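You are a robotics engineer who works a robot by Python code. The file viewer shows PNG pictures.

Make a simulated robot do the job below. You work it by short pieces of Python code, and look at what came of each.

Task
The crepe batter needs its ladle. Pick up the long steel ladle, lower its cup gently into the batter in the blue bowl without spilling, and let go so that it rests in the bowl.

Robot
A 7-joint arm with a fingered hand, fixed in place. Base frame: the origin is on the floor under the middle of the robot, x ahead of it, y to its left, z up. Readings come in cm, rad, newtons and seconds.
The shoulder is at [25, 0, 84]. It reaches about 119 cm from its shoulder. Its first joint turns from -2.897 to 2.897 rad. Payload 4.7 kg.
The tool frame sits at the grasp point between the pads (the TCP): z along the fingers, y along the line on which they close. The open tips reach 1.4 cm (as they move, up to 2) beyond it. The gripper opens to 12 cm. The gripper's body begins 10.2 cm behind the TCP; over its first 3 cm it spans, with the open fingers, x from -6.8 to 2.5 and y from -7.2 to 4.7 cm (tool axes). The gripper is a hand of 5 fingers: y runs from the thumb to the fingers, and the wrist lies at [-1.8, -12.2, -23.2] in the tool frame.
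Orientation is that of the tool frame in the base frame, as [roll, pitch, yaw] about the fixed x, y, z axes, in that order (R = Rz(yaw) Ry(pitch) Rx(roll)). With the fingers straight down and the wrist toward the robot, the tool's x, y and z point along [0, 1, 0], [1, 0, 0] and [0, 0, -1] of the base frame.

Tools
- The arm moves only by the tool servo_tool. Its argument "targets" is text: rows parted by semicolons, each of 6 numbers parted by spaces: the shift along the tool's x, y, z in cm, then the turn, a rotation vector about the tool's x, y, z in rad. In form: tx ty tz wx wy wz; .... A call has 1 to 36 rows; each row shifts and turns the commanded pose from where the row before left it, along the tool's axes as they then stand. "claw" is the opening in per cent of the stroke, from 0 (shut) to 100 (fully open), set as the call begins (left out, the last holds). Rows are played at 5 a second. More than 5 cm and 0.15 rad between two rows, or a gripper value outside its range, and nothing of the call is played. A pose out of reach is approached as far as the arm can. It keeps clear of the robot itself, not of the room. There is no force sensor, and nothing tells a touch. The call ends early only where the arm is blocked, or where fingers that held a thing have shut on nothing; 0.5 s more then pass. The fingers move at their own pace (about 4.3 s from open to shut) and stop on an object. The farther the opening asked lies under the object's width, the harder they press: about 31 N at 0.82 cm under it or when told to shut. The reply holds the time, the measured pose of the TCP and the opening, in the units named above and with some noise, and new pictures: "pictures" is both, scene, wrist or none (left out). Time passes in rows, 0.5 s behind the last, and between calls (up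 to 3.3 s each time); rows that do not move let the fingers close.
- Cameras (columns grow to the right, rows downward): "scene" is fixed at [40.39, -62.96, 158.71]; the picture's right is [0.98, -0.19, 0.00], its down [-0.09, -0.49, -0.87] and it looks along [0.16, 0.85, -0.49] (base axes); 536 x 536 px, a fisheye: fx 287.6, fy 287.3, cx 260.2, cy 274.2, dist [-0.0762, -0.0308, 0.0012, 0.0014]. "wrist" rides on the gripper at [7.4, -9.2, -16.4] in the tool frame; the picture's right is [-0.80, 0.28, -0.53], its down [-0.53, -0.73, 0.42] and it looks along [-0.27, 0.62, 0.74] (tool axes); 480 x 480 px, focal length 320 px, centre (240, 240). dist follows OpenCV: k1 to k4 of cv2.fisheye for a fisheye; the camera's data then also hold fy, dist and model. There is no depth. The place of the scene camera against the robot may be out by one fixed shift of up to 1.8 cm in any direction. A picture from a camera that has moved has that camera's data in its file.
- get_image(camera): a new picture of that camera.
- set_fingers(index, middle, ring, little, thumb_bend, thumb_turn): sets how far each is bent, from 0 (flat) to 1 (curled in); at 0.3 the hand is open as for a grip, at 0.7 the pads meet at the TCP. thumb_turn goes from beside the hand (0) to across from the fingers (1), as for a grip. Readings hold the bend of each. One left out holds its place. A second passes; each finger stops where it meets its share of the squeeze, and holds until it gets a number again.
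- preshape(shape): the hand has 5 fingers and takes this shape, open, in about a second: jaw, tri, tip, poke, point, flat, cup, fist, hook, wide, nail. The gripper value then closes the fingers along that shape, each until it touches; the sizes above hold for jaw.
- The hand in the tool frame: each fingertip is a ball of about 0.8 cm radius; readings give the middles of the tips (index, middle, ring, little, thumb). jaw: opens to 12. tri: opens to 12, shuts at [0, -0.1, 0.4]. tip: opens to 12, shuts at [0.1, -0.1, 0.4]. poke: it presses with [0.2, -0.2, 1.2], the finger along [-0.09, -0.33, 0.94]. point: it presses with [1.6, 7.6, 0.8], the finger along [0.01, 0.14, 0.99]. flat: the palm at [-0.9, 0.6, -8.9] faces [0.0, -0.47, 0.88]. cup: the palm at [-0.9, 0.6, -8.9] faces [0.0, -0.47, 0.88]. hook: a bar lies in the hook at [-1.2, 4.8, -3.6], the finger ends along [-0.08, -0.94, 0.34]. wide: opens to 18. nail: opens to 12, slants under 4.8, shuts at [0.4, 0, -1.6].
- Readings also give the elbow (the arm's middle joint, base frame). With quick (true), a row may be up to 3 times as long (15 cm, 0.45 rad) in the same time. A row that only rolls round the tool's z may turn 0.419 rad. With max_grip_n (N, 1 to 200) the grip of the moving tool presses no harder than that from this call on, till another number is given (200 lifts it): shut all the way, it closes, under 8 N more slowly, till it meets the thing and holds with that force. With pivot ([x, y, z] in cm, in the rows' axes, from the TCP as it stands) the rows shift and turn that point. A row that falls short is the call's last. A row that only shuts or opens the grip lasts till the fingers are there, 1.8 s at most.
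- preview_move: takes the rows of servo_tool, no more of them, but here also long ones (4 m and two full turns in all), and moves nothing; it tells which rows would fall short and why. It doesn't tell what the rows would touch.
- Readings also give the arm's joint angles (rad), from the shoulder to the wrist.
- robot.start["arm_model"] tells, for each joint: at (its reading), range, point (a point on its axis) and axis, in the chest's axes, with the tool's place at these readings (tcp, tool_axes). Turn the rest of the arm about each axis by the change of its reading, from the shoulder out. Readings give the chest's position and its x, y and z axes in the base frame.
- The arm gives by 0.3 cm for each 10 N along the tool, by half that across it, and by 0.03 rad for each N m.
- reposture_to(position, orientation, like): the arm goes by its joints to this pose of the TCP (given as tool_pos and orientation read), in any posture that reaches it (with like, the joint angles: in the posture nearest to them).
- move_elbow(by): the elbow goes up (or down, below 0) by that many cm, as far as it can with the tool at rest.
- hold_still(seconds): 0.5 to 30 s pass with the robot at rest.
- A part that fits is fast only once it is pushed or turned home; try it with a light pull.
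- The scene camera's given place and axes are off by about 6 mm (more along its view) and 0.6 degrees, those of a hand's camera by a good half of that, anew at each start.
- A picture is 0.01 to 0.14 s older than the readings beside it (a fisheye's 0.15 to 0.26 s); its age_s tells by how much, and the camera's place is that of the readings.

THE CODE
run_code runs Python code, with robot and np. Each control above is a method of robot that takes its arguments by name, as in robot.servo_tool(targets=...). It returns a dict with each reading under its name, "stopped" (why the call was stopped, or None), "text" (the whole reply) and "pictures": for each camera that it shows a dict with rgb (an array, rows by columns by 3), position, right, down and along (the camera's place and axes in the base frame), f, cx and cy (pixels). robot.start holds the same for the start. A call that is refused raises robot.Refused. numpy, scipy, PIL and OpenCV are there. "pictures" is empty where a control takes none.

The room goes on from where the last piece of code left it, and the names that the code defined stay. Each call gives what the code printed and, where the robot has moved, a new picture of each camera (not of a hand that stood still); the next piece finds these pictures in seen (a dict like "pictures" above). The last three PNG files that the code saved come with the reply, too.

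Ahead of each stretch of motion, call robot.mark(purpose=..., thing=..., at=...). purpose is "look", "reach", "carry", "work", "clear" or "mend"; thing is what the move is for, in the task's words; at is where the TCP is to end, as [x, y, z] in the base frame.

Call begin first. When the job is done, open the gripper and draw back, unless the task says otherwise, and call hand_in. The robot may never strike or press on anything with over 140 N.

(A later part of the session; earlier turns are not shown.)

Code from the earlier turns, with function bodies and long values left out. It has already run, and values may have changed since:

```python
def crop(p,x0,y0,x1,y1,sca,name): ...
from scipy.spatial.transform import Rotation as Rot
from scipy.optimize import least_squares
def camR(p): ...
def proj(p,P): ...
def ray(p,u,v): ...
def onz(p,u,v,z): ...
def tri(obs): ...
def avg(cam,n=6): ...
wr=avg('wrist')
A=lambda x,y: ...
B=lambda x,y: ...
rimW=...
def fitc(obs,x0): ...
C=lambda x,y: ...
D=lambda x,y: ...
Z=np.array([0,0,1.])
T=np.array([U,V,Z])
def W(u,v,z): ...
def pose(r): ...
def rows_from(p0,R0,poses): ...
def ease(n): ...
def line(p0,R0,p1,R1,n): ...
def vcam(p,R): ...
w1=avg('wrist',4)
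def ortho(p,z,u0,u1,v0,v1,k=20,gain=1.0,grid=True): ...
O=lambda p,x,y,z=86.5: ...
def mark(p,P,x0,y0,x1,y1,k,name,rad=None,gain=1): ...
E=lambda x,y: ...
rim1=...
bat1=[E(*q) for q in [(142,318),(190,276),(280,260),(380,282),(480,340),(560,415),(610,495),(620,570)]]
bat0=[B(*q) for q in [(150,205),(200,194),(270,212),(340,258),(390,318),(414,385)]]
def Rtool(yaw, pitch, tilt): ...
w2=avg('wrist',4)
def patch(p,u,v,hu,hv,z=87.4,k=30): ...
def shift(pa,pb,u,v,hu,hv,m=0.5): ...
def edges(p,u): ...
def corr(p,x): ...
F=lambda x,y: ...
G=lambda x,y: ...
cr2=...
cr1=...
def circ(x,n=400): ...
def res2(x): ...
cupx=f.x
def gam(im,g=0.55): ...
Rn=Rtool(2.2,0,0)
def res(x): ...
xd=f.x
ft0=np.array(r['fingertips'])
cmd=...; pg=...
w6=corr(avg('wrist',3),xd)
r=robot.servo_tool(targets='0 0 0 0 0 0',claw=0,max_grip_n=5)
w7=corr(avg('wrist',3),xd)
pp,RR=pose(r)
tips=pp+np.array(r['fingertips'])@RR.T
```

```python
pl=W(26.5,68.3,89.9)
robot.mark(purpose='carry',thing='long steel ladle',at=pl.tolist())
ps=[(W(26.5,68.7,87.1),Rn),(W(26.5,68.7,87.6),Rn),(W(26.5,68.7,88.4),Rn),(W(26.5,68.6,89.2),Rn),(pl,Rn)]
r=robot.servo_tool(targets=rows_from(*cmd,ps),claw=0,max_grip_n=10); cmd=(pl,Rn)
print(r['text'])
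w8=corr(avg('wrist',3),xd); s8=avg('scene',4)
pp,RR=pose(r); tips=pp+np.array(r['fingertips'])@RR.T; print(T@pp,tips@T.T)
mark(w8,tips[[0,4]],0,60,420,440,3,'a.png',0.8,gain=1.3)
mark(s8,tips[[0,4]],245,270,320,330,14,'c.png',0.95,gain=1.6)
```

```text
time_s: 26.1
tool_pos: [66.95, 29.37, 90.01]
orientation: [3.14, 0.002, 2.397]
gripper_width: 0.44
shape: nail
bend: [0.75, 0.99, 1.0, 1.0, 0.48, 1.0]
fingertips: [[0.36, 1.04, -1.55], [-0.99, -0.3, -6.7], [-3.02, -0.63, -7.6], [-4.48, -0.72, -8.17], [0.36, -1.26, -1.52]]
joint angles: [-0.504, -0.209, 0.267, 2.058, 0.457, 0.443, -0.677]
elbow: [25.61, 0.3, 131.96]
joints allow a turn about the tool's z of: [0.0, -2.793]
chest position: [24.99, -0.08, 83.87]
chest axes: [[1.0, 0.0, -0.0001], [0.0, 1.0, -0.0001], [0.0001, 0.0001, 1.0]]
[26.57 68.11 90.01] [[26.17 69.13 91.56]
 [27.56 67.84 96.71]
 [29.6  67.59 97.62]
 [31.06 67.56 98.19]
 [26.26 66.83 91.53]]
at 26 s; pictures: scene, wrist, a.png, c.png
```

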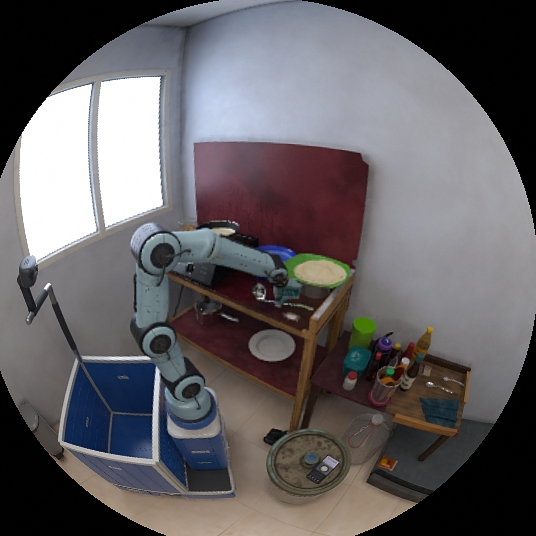

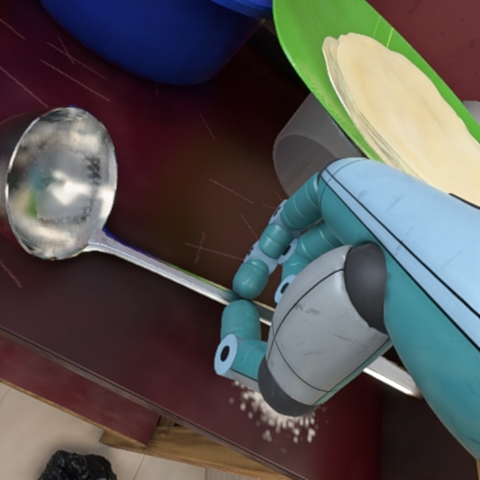

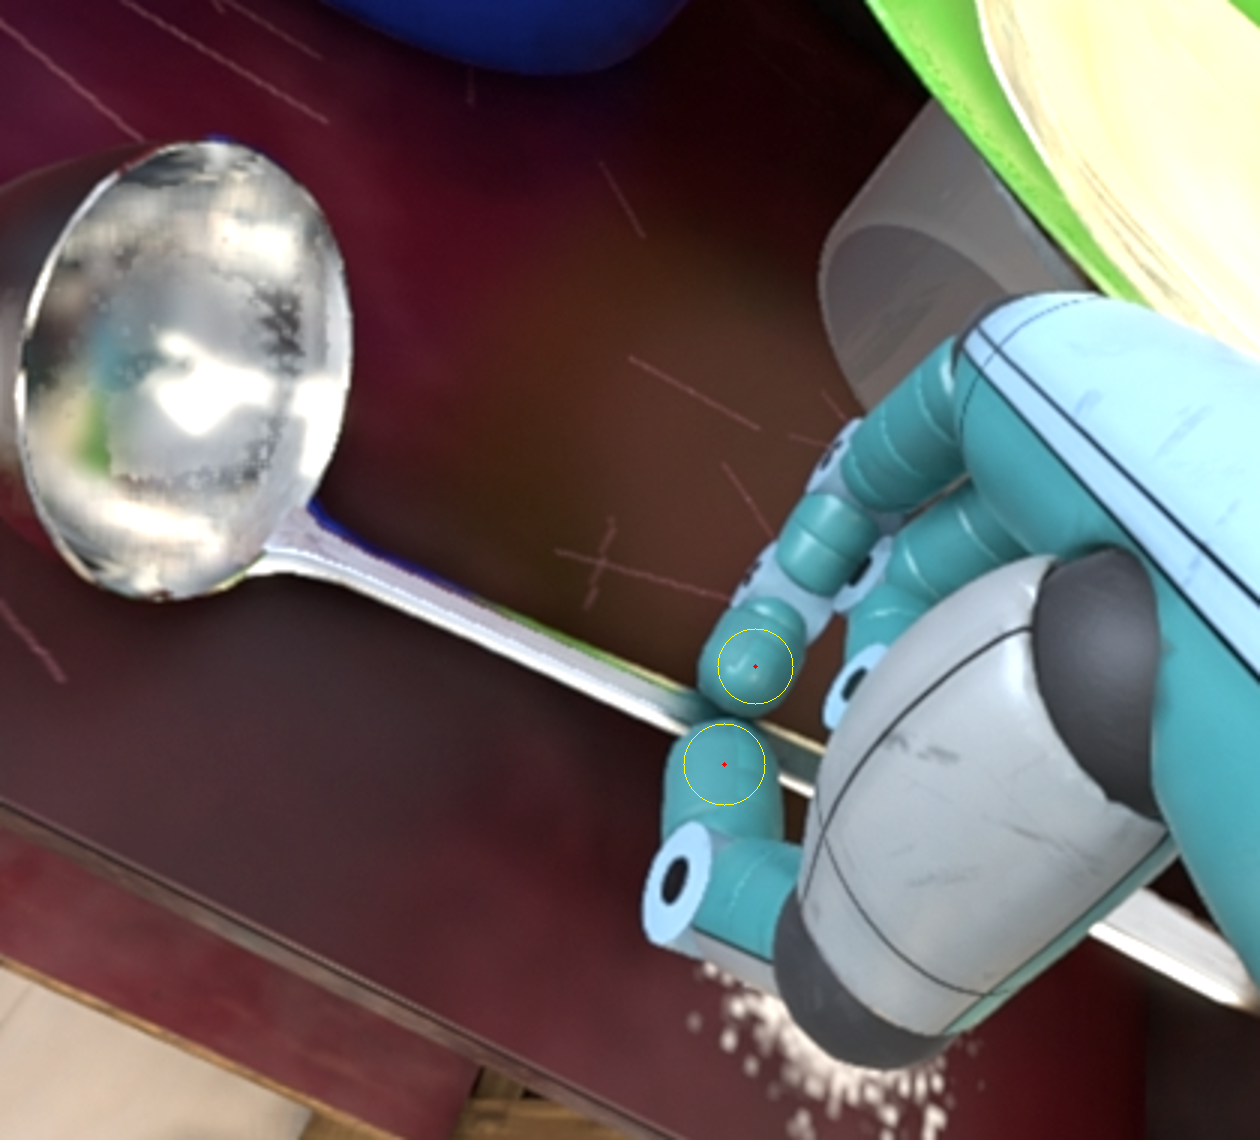

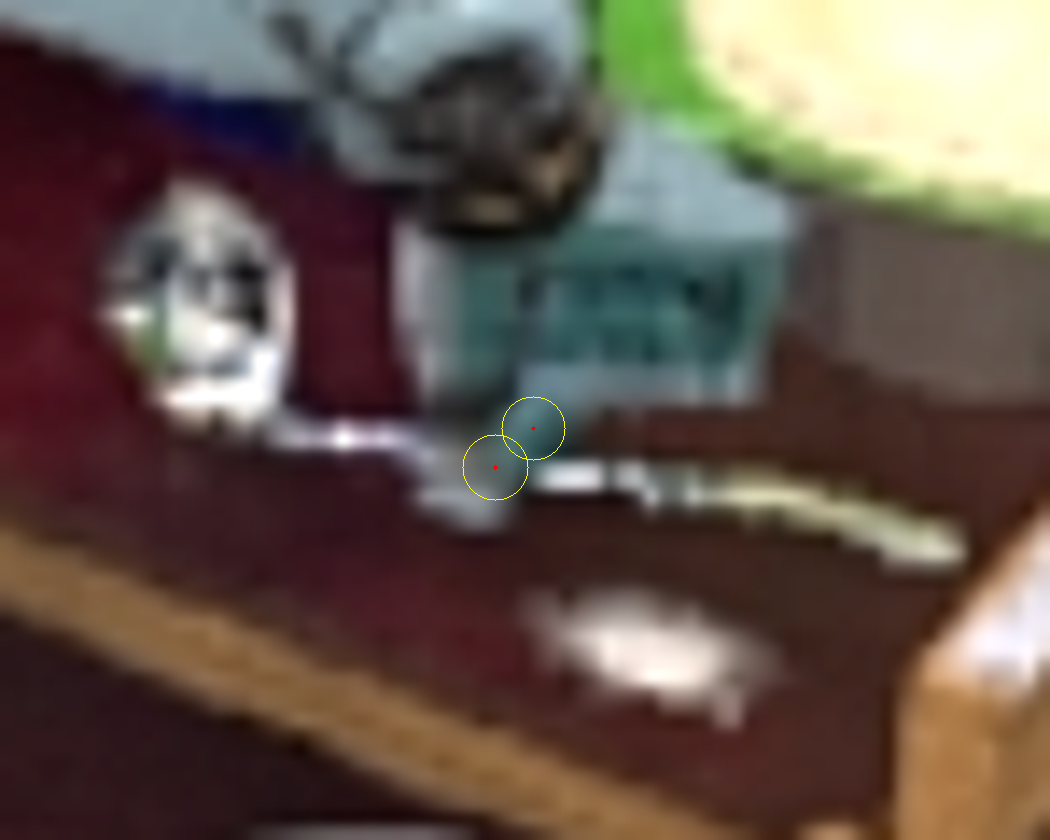

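```python
def cdist(q,pts):
    a=q[:-1];d=q[1:]-a;o=[]
    for x in np.array(pts):
        t=np.clip(((x-a)*d).sum(1)/(d*d).sum(1),0,1); e=x-(a+t[:,None]*d); n=np.linalg.norm(e,axis=1); i=n.argmin()
        o.append(n[i]*np.sign(d[i,0]*e[i,1]-d[i,1]*e[i,0]))
    return o
f=least_squares(lambda x:cdist(proj(corr(w1,xd),circ(x)),cr1)+cdist(proj(corr(w2,xd),circ(x)),cr2),cupx); cupx=f.x; print('cup on table',cupx,np.std(f.fun))
H=lambda x,y:(x/3-.5,60+y/3-.5)
cr7=[H(*q) for q in [(290,31),(205,72),(135,165),(92,275),(75,385),(98,490),(165,538),(250,512),(362,390),(397,280),(399,160),(362,70)]]
cr8=[H(*q) for q in [(210,139),(125,168),(55,250),(19,380),(35,500),(90,582),(160,602),(235,578),(335,460),(352,340),(335,235),(280,165)]]
h7=[H(400,532),H(500,592),H(680,697)]; h8=[H(400,585),H(520,634),H(680,710),H(1225,975)]
# ladle frame: origin at the cup's rim centre, x toward the handle's end, z up as it lay
tt=np.linspace(0,2*np.pi,200); nn=Rot.from_euler('y',-cupx[3]).as_matrix(); Rc=cupx[5]
Lrim=Rc*(np.outer(np.cos(tt),nn[:,1])+np.outer(np.sin(tt),nn[:,2]))
ss=np.linspace(1.4,24.4,47); Lh=np.c_[ss,0*ss,np.interp(ss,[1.4,10.5,15,19,22,24.4],[.2,.45,.65,.8,.6,.15])-3.65]
def fitL(p,cr,hh,pin,x0):
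    def rs(x):
        R=T.T@Rot.from_euler('xyz',[x[3],-x[4],x[5]]).as_matrix(); c=x[:3]@T
        o=cdist(proj(p,c+Lrim@R.T),cr)+cdist(proj(p,c+Lh@R.T),hh)
        if pin is not None:
            l=R.T@(pin-c); o+=[l[1]/.1,(l[2]-np.interp(l[0],ss,Lh[:,2])-.55)/.15]
        return o
    f=least_squares(rs,x0); x=f.x; R=T.T@Rot.from_euler('xyz',[x[3],-x[4],x[5]]).as_matrix()
    print('cup',x[:3],'roll pitch yaw',np.degrees(x[3:]),'rms',np.std(f.fun).round(2),'pinch',None if pin is None else R.T@(pin-x[:3]@T)); return x,R
x7,_=fitL(w7,cr7,h7,W(26.25,68.3,88.88),[15.7,68.2,91.6,0,0,.03])
x8,_=fitL(w8,cr8,h8,tips[[0,4]].mean(0),[15.2,68.2,91.6,0,.2,.03])
```

```text
cup on table [15.63 68.3  91.57  0.38  0.05  3.71] 0.5435907347851759
cup [15.54 68.06 91.68] roll pitch yaw [ 0.4  -0.75  0.59] rms 1.02 pinch [10.75  0.11 -2.66]
cup [15.24 67.5  92.11] roll pitch yaw [-0.16 10.05  2.09] rms 0.75 pinch [10.72  0.09 -2.47]
at 26 s; pictures: none, as the robot has not moved
```

```python
pl=W(25.8,65.6,95.0)
robot.mark(purpose='carry',thing='long steel ladle',at=pl.tolist())
r=robot.servo_tool(targets=rows_from(*cmd,line(*cmd,pl,Rn,8))); cmd=(pl,Rn)
print(r['text'])
w9=corr(avg('wrist',3),xd); s9=avg('scene',4)
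pp,RR=pose(r); tips=pp+np.array(r['fingertips'])@RR.T; print(T@pp,tips@T.T)
mark(w9,tips[[0,4]],0,60,420,440,3,'a.png',0.8,gain=1.3)
mark(s9,tips[[0,4]],245,260,320,320,14,'c.png',0.95,gain=1.6)
```

```text
time_s: 28.2
tool_pos: [64.58, 28.1, 95.12]
orientation: [3.14, 0.003, 2.397]
gripper_width: 0.43
shape: nail
bend: [0.75, 1.0, 1.0, 1.0, 0.48, 1.0]
fingertips: [[0.36, 1.04, -1.55], [-1.02, -0.23, -6.84], [-2.96, -0.53, -7.73], [-4.42, -0.56, -8.28], [0.36, -1.26, -1.52]]
joint angles: [-0.503, -0.278, 0.206, 2.061, 0.368, 0.559, -0.576]
elbow: [21.44, -2.08, 132.14]
joints allow a turn about the tool's z of: [0.0, -2.793]
chest position: [24.99, -0.08, 83.87]
chest axes: [[1.0, 0.0, -0.0001], [0.0, 1.0, -0.0001], [0.0001, 0.0001, 1.0]]
[25.8  65.53 95.12] [[ 25.39  66.56  96.67]
 [ 26.8   65.33 101.96]
 [ 28.75  65.11 102.86]
 [ 30.21  65.14 103.41]
 [ 25.48  64.26  96.64]]
at 28 s; pictures: scene, wrist, a.png, c.png
```

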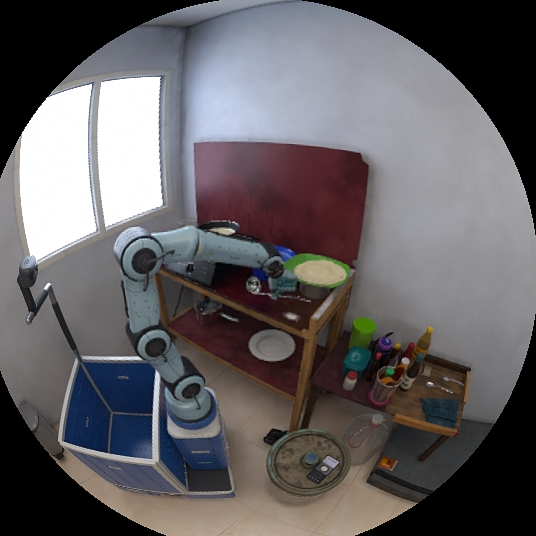

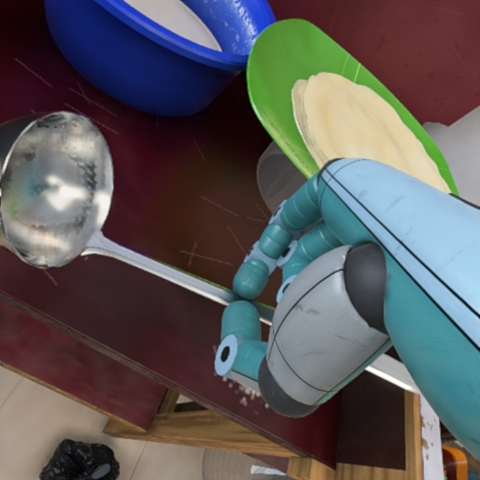

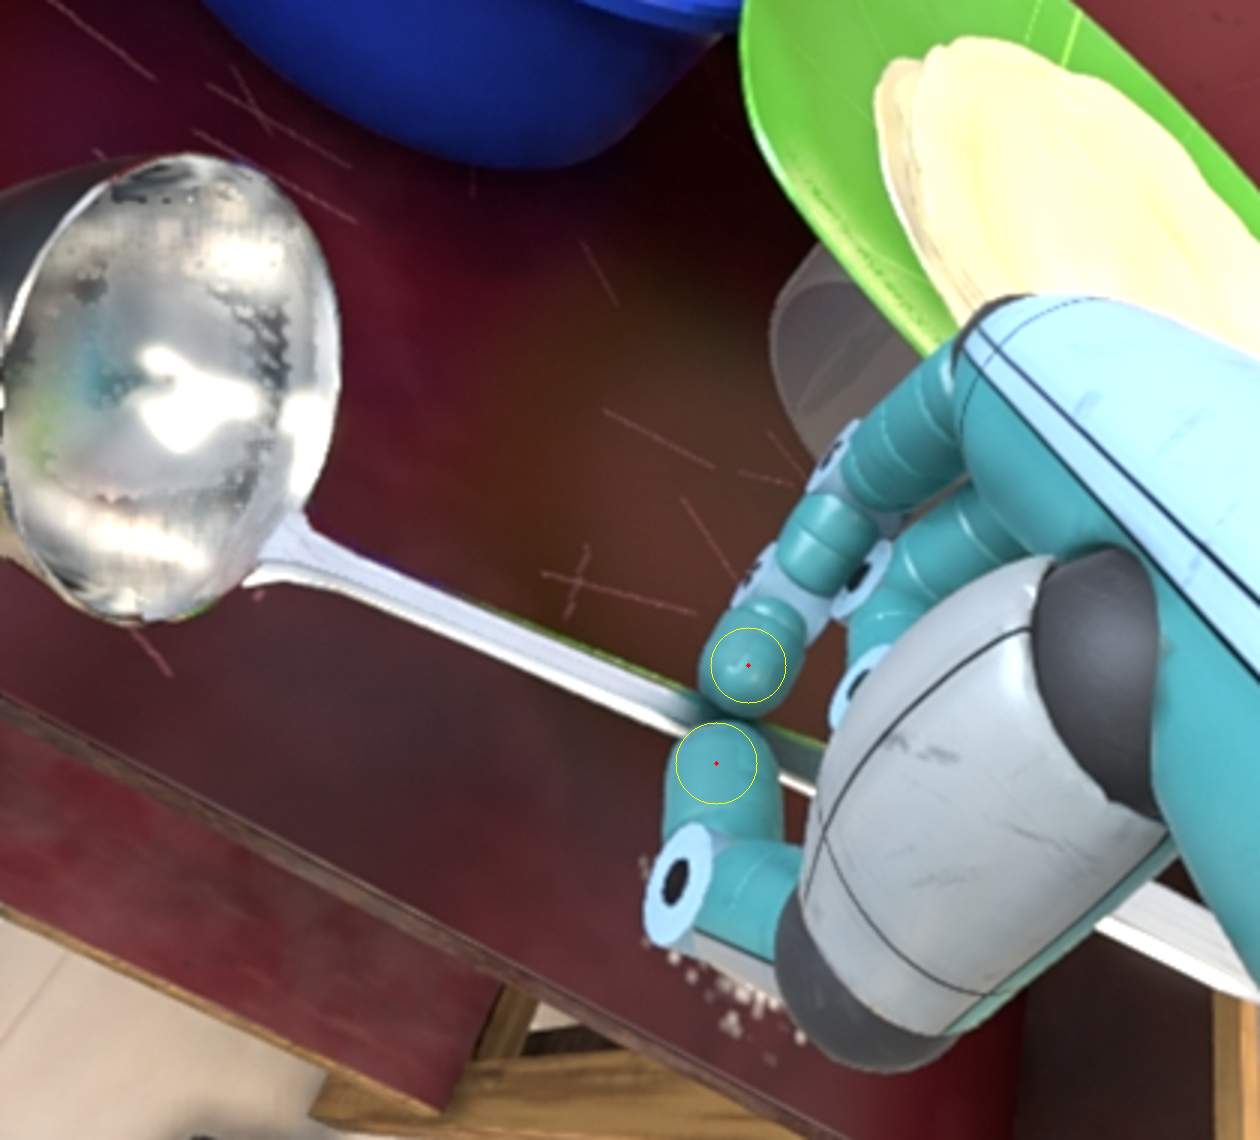

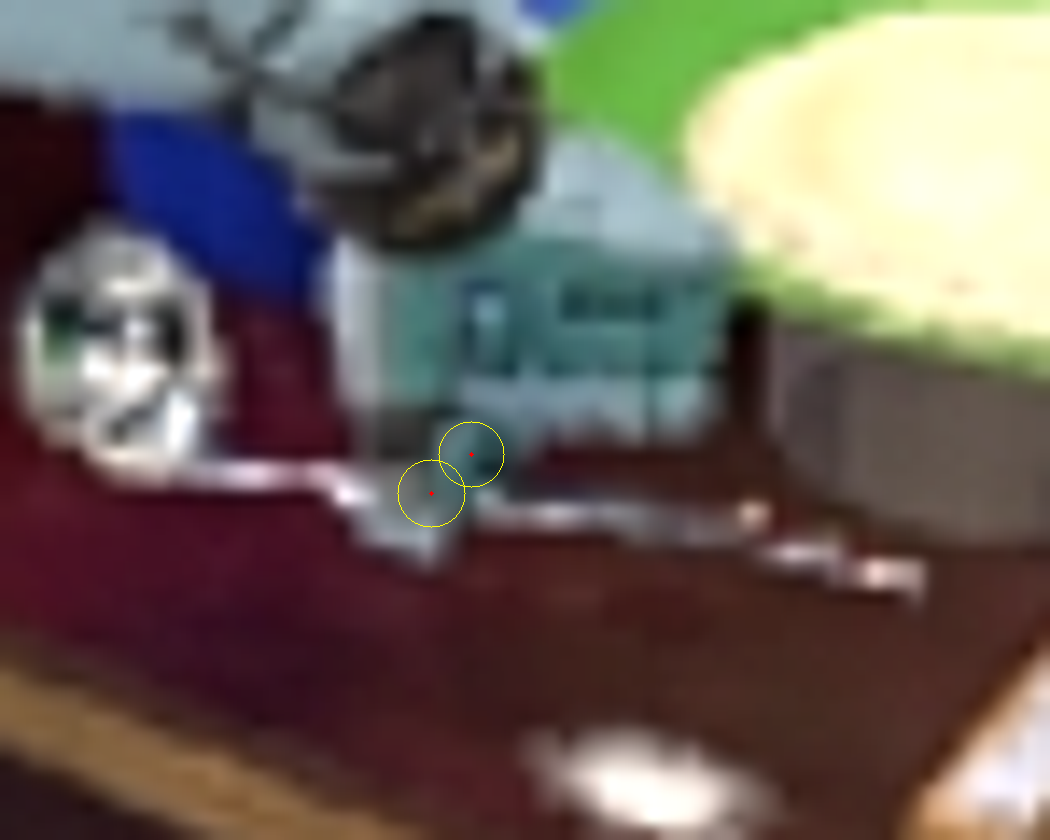

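```python
cr9=[H(*q) for q in [(190,153),(105,182),(38,265),(0,390),(12,510),(65,598),(135,625),(212,603),(318,480),(341,360),(320,250),(262,180)]]
h9=[H(400,595),H(520,640),H(680,712),H(1200,945)]
x9,RL=fitL(w9,cr9,h9,tips[[0,4]].mean(0),[14.5,65,97,0,.2,.03])
Lp=RR.T@(x9[:3]@T-pp); LR=RR.T@RL; print('ladle in tool',Lp,LR)
c0,c1_,c2_=corr(wr,xd),corr(w1,xd),corr(w2,xd)
def show(n,a): print(n,T@a[0][:3],round(a[0][3],2),np.std(a[1]).round(2))
show('rim',fitc([(c1_,rim1),(c0,rimW)],[68,59,98,12])); show('batter',fitc([(c1_,bat1),(c0,bat0)],[68,59,92,9]))
def ring(u,v,z,rad): 
    t=np.linspace(0,2*np.pi,90); return np.c_[u+rad*np.cos(t),v+rad*np.sin(t),z+0*t]@T
PP=np.vstack([ring(6.6,90.1,98.4,11.0),ring(6.6,90.1,98.0,12.2),ring(6.6,90.1,91.5,9.4),ring(6.6,90.1,88.0,8.0)])
mark(c1_,PP,55,20,265,210,5,'a.png'); mark(c0,PP,140,40,280,180,7,'b.png'); mark(c2_,PP,30,0,290,150,4,'c.png')
```

```text
cup [14.63 64.56 97.21] roll pitch yaw [ 1.22 10.03  3.86] rms 0.74 pinch [10.58  0.07 -2.43]
ladle in tool [11.19 -0.52 -2.12] [[-0.98  0.03  0.17]
 [ 0.03  1.   -0.02]
 [-0.17 -0.02 -0.99]]
rim [ 6.93 90.05 97.94] 12.27 0.18
batter [ 6.93 89.85 91.35] 9.47 0.13
at 28 s; pictures: a.png, b.png, c.png
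```

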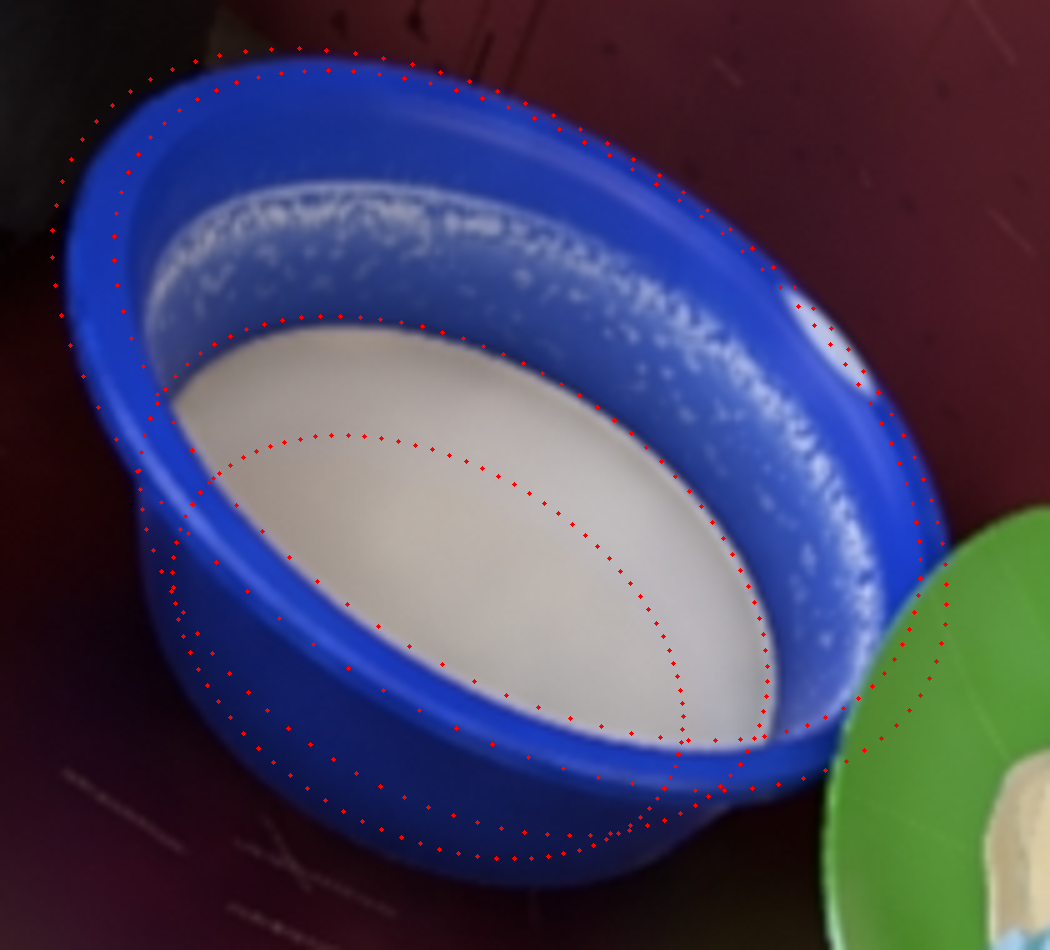

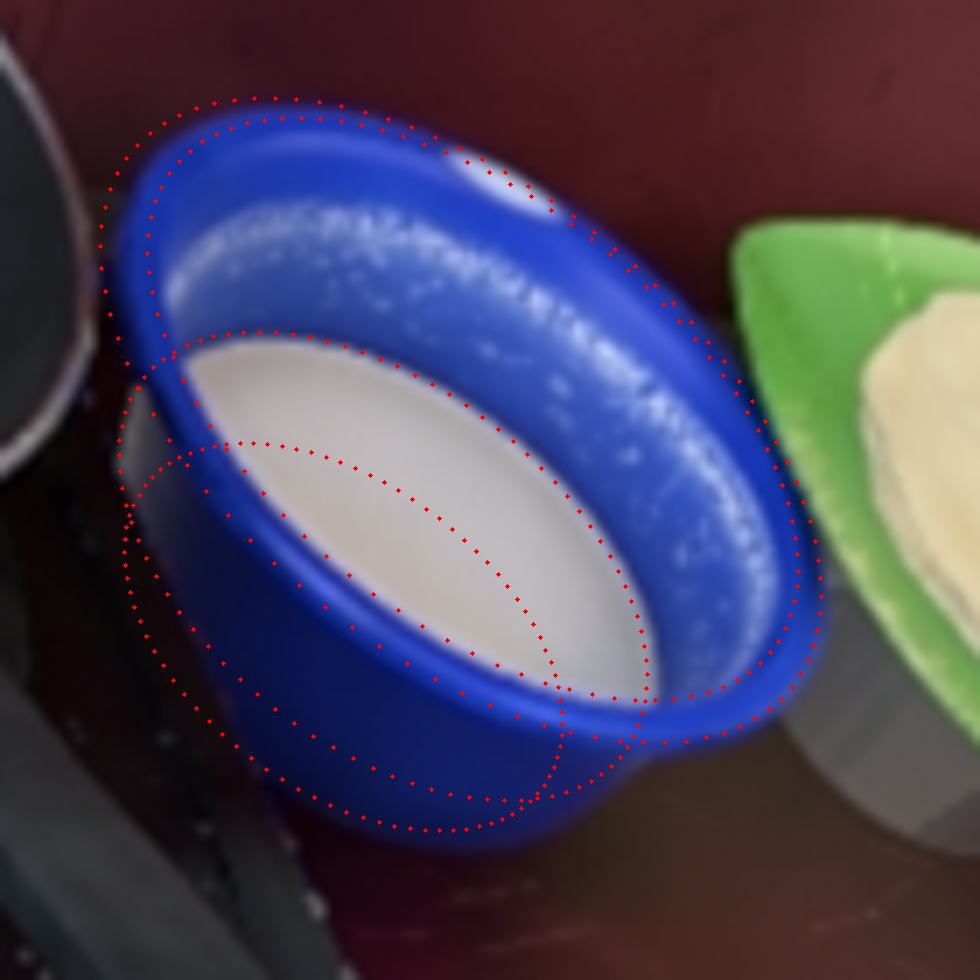

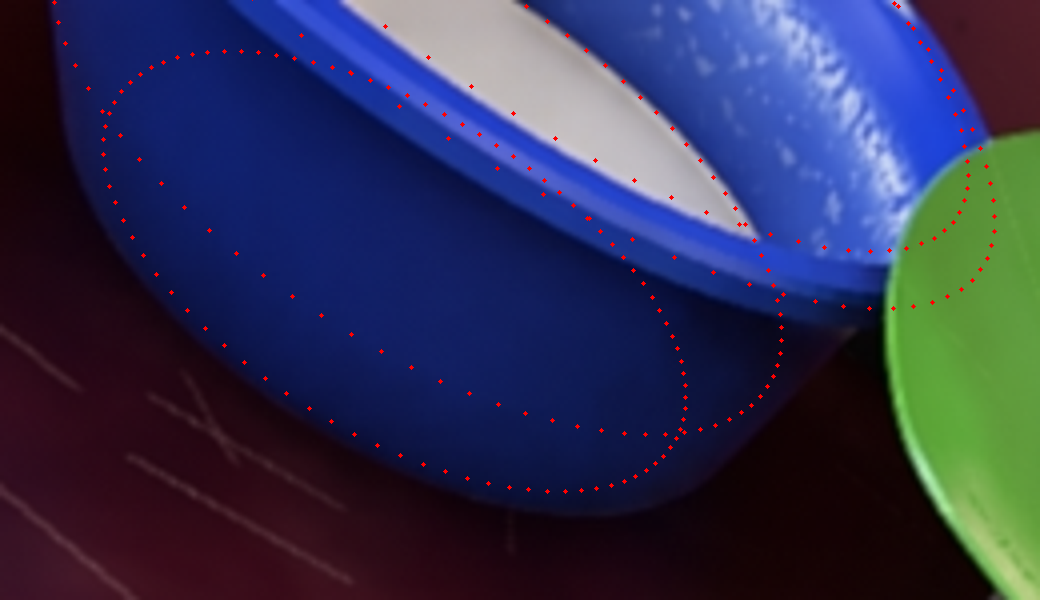

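```python
from scipy.interpolate import CubicSpline
def tool_for(c,roll,pitch,yaw):
    R=T.T@Rot.from_euler('xyz',np.radians([roll,-pitch,yaw])).as_matrix()@LR.T
    return np.array(c)@T-R@Lp,R
hd=-65; hv=np.array([np.cos(np.radians(hd)),np.sin(np.radians(hd)),0])
cf=np.array([6.9,89.9,92.0])-4.8*hv
cs=T@(cmd[0]+cmd[1]@Lp); e=np.degrees(Rot.from_matrix(T@cmd[1]@LR).as_euler('xyz'))*[1,-1,1]
K=np.array([[*cs,*e],[13.6,67,103.3,.8,15,-5],[10.5,77,107,.4,25,-32],[6.8,88.5,105.5,0,33,-57],[cf[0]+.3,cf[1]-.7,99.5,0,35,hd]])
d=np.r_[0,np.cumsum(np.linalg.norm(np.diff(K[:,:3],axis=0),axis=1))]; sp=CubicSpline(d/d[-1],K,bc_type='natural')
ps=[tool_for(k[:3],*k[3:]) for k in sp(ease(30))]
for k,(p,R) in list(zip(sp(ease(30)),ps))[2::3]: print(k,T@p,'wrist',T@(p+R@[-1.8,-12.2,-23.2]),'knuckle',T@(p+R@[0,6.3,-4]))
rows=rows_from(*cmd,ps); pv=robot.preview_move(targets=rows)['text']; print(pv)
if pv.startswith('every row is in reach'):
    robot.mark(purpose='carry',thing='long steel ladle',at=tool_for(cf,0,32,hd)[0].tolist())
    r=robot.servo_tool(targets=rows); cmd=ps[-1]; print(r['stopped'],r['text'])
    w10=corr(avg('wrist',3),xd); s10=avg('scene',4)
    pp,RR=pose(r); tips=pp+np.array(r['fingertips'])@RR.T; print(T@pp,T@cmd[0])
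    LL=pp+(Lp+np.vstack([Lrim[::5],Lh])@LR.T)@RR.T
    PP=np.vstack([ring(6.9,89.9,98.2,11.0),ring(6.9,89.9,91.35,9.45),LL])
    mark(w10,PP,0,0,480,480,2,'a.png'); mark(s10,[],215,200,335,300,9,'c.png',gain=1.3)
```

```text
[14.37 65.17 99.18  1.03 11.35  1.53] [25.61 65.68 97.35] wrist [ 26.8   53.5  120.61] knuckle [ 25.51  71.98 101.35]
[ 13.87  66.27 102.16   0.87  13.81  -2.61] [ 25.19  65.95 100.82] wrist [ 24.5   53.83 124.12] knuckle [ 25.38  72.27 104.79]
[ 13.01  68.77 104.86   0.69  17.28 -10.31] [ 24.24  66.92 104.2 ] wrist [ 20.54  55.32 127.49] knuckle [ 25.04  73.2  108.15]
[ 11.7   73.04 106.43   0.53  21.59 -21.97] [ 22.34  68.94 106.63] wrist [ 14.76  59.05 129.76] knuckle [ 24.13  75.05 110.52]
[ 10.11  78.26 107.12   0.35  26.01 -35.04] [ 19.49  71.87 108.2 ] wrist [  8.45  65.04 131.04] knuckle [ 22.39  77.6  112.01]
[  8.5   83.3  107.19   0.16  29.78 -46.55] [ 16.35  75.23 109.01] wrist [  3.18  71.88 131.5 ] knuckle [ 20.17  80.45 112.73]
[  7.13  87.48 106.1    0.02  32.44 -55.09] [ 13.63  78.41 108.44] wrist [ -0.44  77.95 130.62] knuckle [ 18.11  83.13 112.09]
[  6.17  90.44 103.77  -0.02  33.91 -60.33] [ 11.78  80.86 106.4 ] wrist [ -2.54  82.19 128.38] knuckle [ 16.62  85.24 110.01]
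[  5.54  92.39 101.24  -0.01  34.63 -63.33] [ 10.63  82.57 104.  ] wrist [ -3.73  84.89 125.88] knuckle [ 15.67  86.73 107.6 ]
[  5.17  93.55  99.5   -0.    35.   -65.  ] [  9.96  83.6  102.34] wrist [ -4.39  86.46 124.16] knuckle [ 15.12  87.63 105.93]
every row is in reach
fingertips at the last pose, as now bent (base frame): [[67.5, 52.4, 103.7], [66.7, 53.9, 109.2], [66.0, 52.6, 110.7], [65.5, 51.7, 111.9], [65.3, 53.3, 103.8]]
None time_s: 34.7
tool_pos: [66.2, 51.97, 102.41]
orientation: [-3.141, 0.434, 1.181]
gripper_width: 0.44
shape: nail
bend: [0.75, 1.0, 1.0, 1.0, 0.49, 1.0]
fingertips: [[0.36, 1.04, -1.55], [-1.02, -0.23, -6.84], [-2.96, -0.53, -7.84], [-4.43, -0.61, -8.42], [0.36, -1.26, -1.52]]
joint angles: [-1.096, 0.518, 0.038, 1.096, -0.7, 1.796, 1.285]
elbow: [38.17, 25.31, 124.14]
joints allow a turn about the tool's z of: [0.175, -2.793]
chest position: [24.99, -0.07, 83.87]
chest axes: [[1.0, 0.0, -0.0001], [0.0, 1.0, -0.0002], [0.0001, 0.0002, 1.0]]
[ 10.06  83.56 102.41] [  9.96  83.6  102.34]
at 35 s; pictures: scene, wrist, a.png, c.png
```

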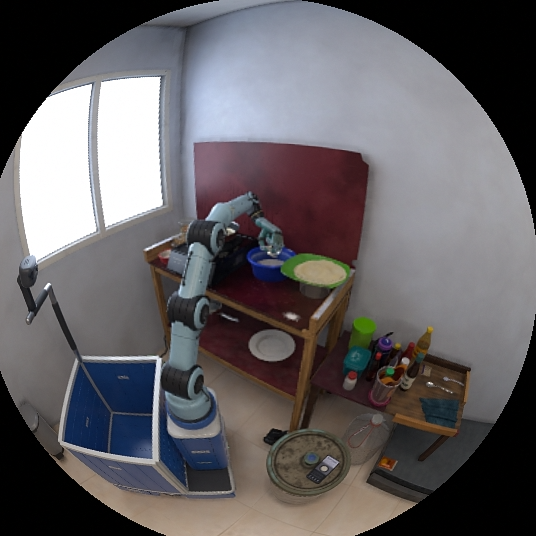

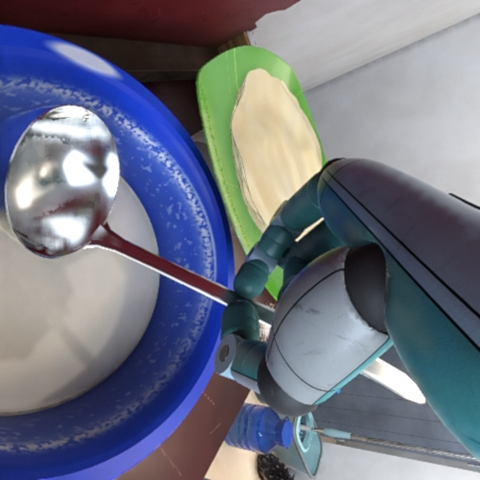

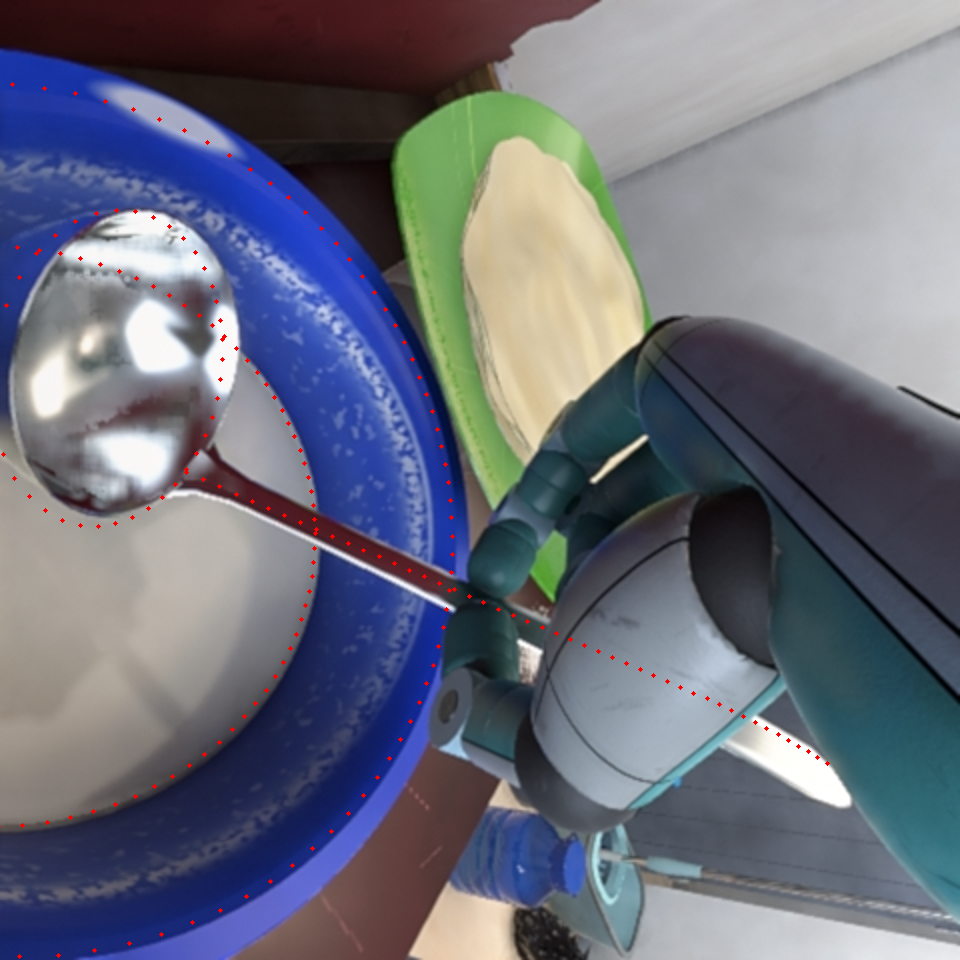

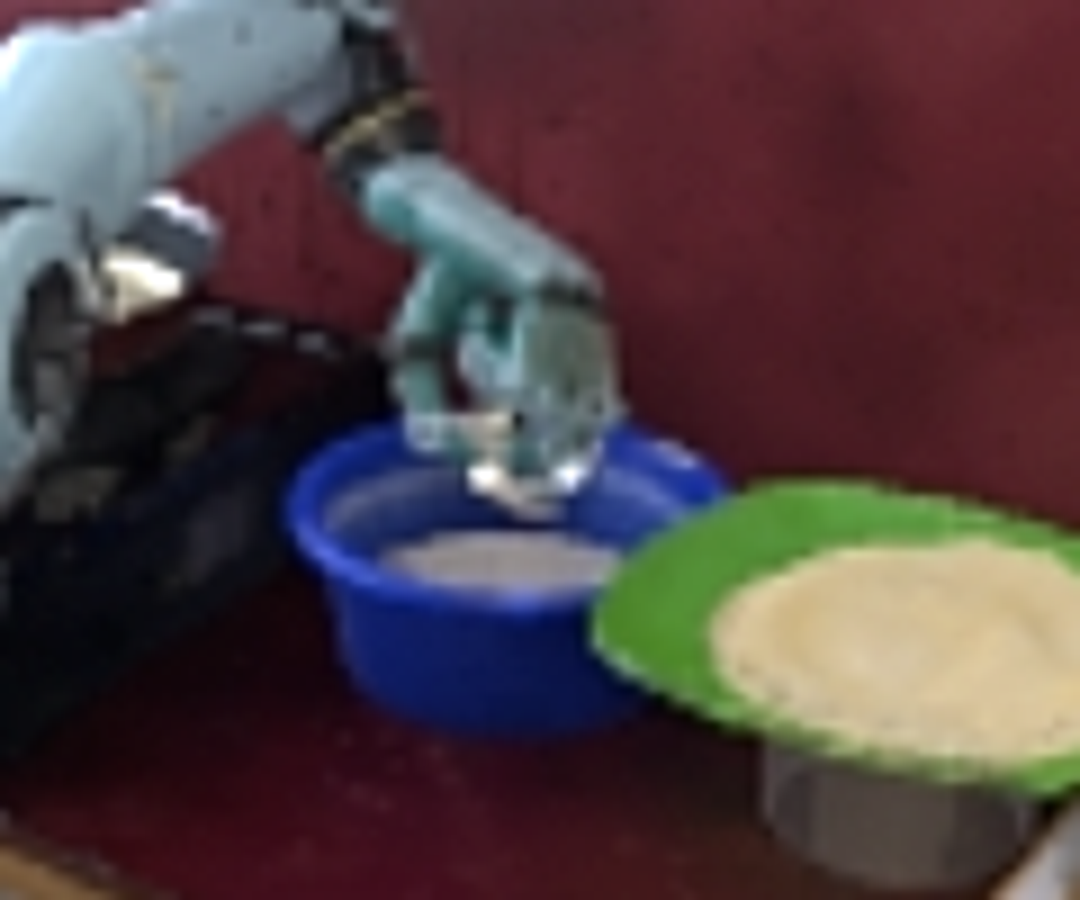

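```python
J=lambda x,y:(x/2-.5,y/2-.5)
cr10=[J(*q) for q in [(143,209),(85,228),(35,290),(10,375),(22,455),(60,502),(105,517),(160,499),(226,420),(240,340),(228,275),(192,226)]]
h10=[J(268,507),J(350,543),J(440,588),J(820,783)]
x10,RL=fitL(w10,cr10,h10,tips[[0,4]].mean(0),[5.2,93.5,99.5,0,.6,-1.13])
Lp=RR.T@(x10[:3]@T-pp); LR=RR.T@RL; print(Lp)
pf,Rf=tool_for(cf+[0,0,-.15],0,32.3,hd); print(T@pf)
robot.mark(purpose='carry',thing='long steel ladle',at=pf.tolist())
r=robot.servo_tool(targets=rows_from(*cmd,line(*cmd,pf,Rf,18))); cmd=(pf,Rf); print(r['stopped'],r['text'])
w11=corr(avg('wrist',3),xd); s11=avg('scene',4)
pp,RR=pose(r); tips=pp+np.array(r['fingertips'])@RR.T; print(T@pp,T@cmd[0],tips@T.T)
LL=pp+(Lp+np.vstack([Lrim[::5],Lh])@LR.T)@RR.T
PP=np.vstack([ring(6.9,89.9,98.2,11.0),ring(6.9,89.9,91.35,9.45),LL])
mark(w11,PP,0,0,480,480,2,'a.png'); mark(s11,[],215,200,335,300,9,'c.png',gain=1.3)
```

```text
cup [ 5.72 93.52 99.73] roll pitch yaw [  2.16  34.47 -68.72] rms 0.88 pinch [10.37  0.21 -2.37]
[10.98 -0.17 -2.13]
[ 9.76 84.44 94.11]
None time_s: 38.5
tool_pos: [66.58, 52.55, 94.46]
orientation: [-3.113, 0.396, 1.232]
gripper_width: 0.43
shape: nail
bend: [0.75, 1.0, 1.0, 1.0, 0.49, 1.0]
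fingertips: [[0.38, 0.87, -1.5], [-0.97, -0.32, -7.1], [-2.96, -0.53, -7.84], [-4.43, -0.61, -8.42], [0.39, -1.16, -1.65]]
joint angles: [-1.089, 0.483, 0.12, 1.213, -0.667, 1.613, 1.374]
elbow: [38.46, 25.37, 123.16]
joints allow a turn about the tool's z of: [0.524, -2.967]
chest position: [24.98, -0.08, 83.87]
chest axes: [[1.0, 0.0, 0.0], [0.0, 1.0, -0.0001], [0.0, 0.0001, 1.0]]
[ 9.92 84.24 94.46] [ 9.76 84.44 94.11] [[ 10.35  85.46  95.67]
 [  9.02  85.85 101.39]
 [  9.52  84.37 102.85]
 [  9.95  83.33 103.95]
 [  8.48  84.67  95.86]]
at 38 s; pictures: scene, wrist, a.png, c.png
```

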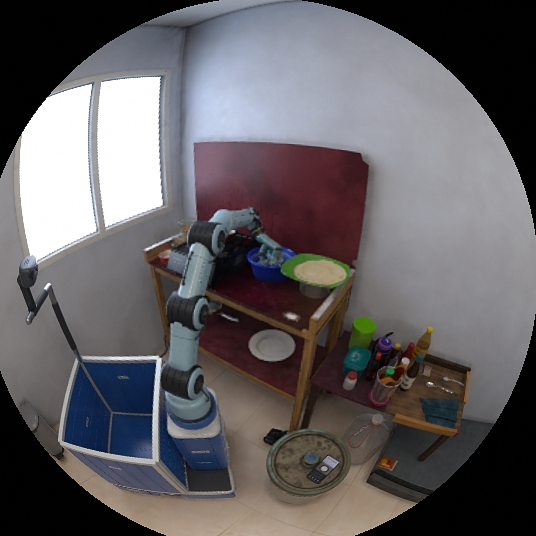

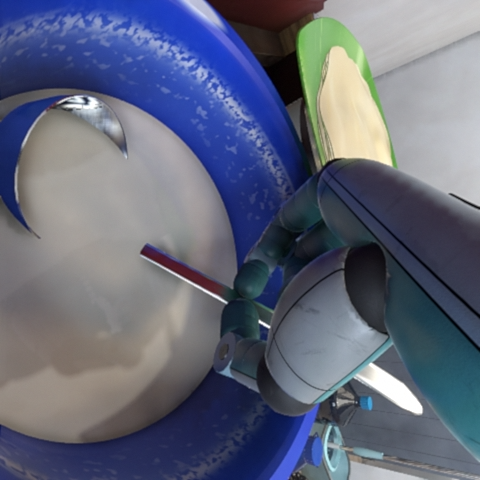

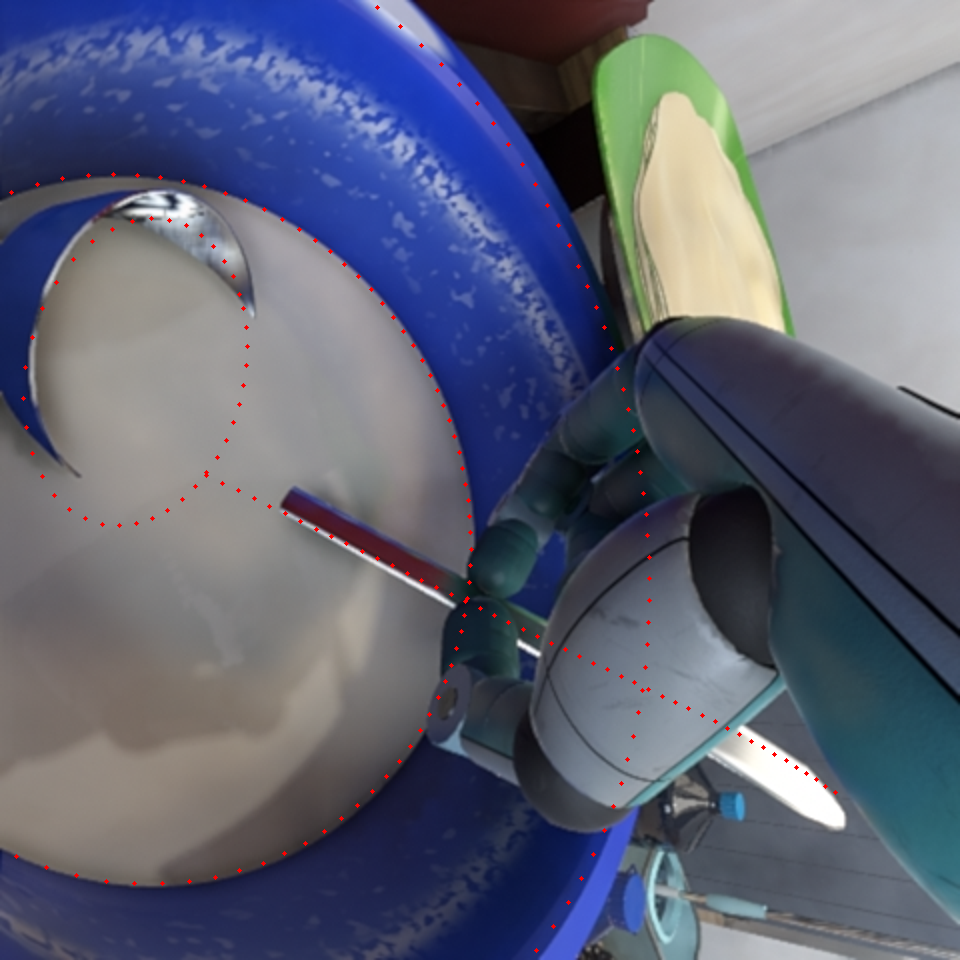

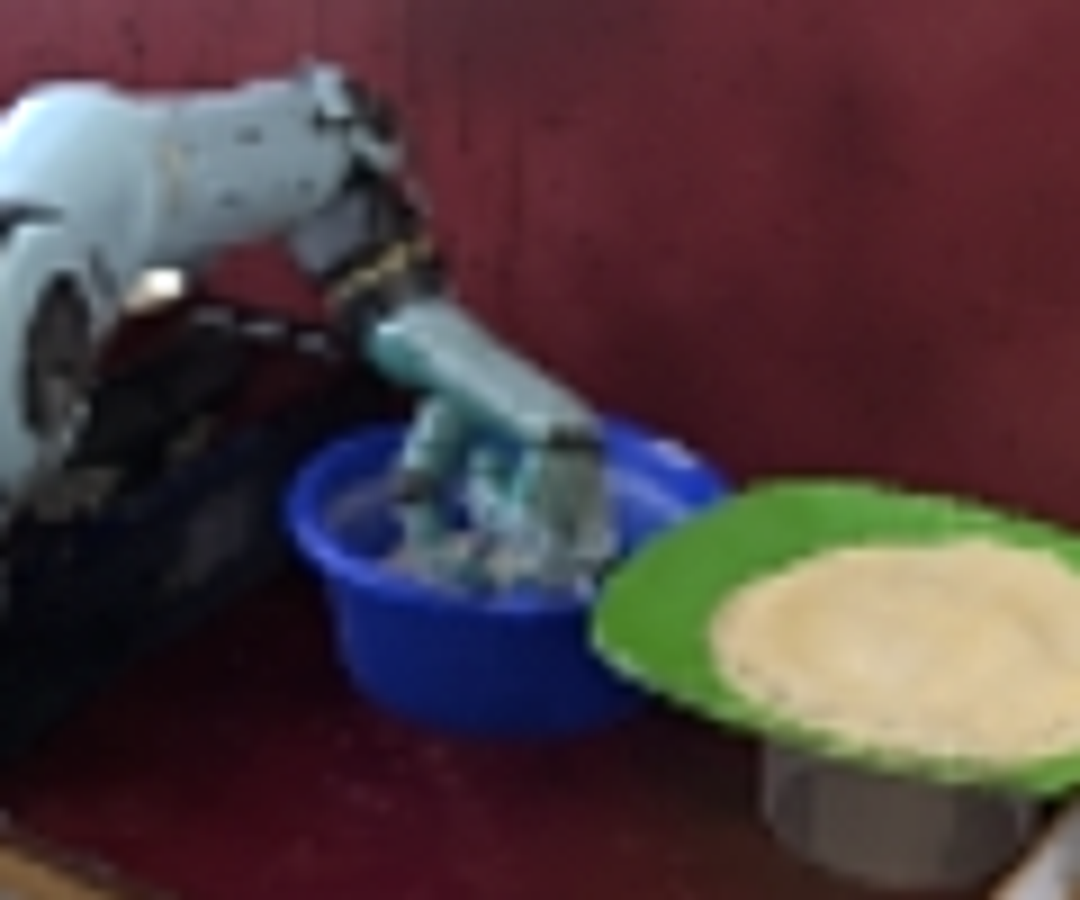

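```python
robot.mark(purpose='clear',thing='long steel ladle',at=pf.tolist())
r=robot.servo_tool(targets='0 0 0 0 0 0',claw=26); print(r['stopped'],r['text'])
w12=corr(avg('wrist',3),xd)
pp,RR=pose(r); tips=pp+np.array(r['fingertips'])@RR.T; print(T@pp,tips@T.T)
mark(w12,PP,0,0,480,480,2,'a.png')
```

```text
None time_s: 40.0
tool_pos: [66.6, 52.64, 94.22]
orientation: [-3.113, 0.394, 1.232]
gripper_width: 3.19
shape: nail
bend: [0.71, 0.93, 0.96, 0.97, 0.48, 1.0]
fingertips: [[0.21, 2.47, -1.52], [-0.98, -0.52, -5.67], [-2.88, -0.81, -6.77], [-4.4, -0.9, -7.64], [0.33, -2.55, -1.7]]
joint angles: [-1.089, 0.48, 0.122, 1.22, -0.665, 1.604, 1.379]
elbow: [38.18, 25.37, 123.24]
joints allow a turn about the tool's z of: [0.524, -2.967]
chest position: [24.99, -0.08, 83.87]
chest axes: [[1.0, 0.0, -0.0001], [0.0, 1.0, -0.0002], [0.0001, 0.0002, 1.0]]
[ 9.87 84.32 94.22] [[ 11.81  86.08  95.48]
 [  9.    85.31  99.84]
 [  9.34  84.   101.6 ]
 [  9.74  83.01 102.98]
 [  7.19  84.12  95.73]]
at 40 s; pictures: scene, wrist, a.png
```

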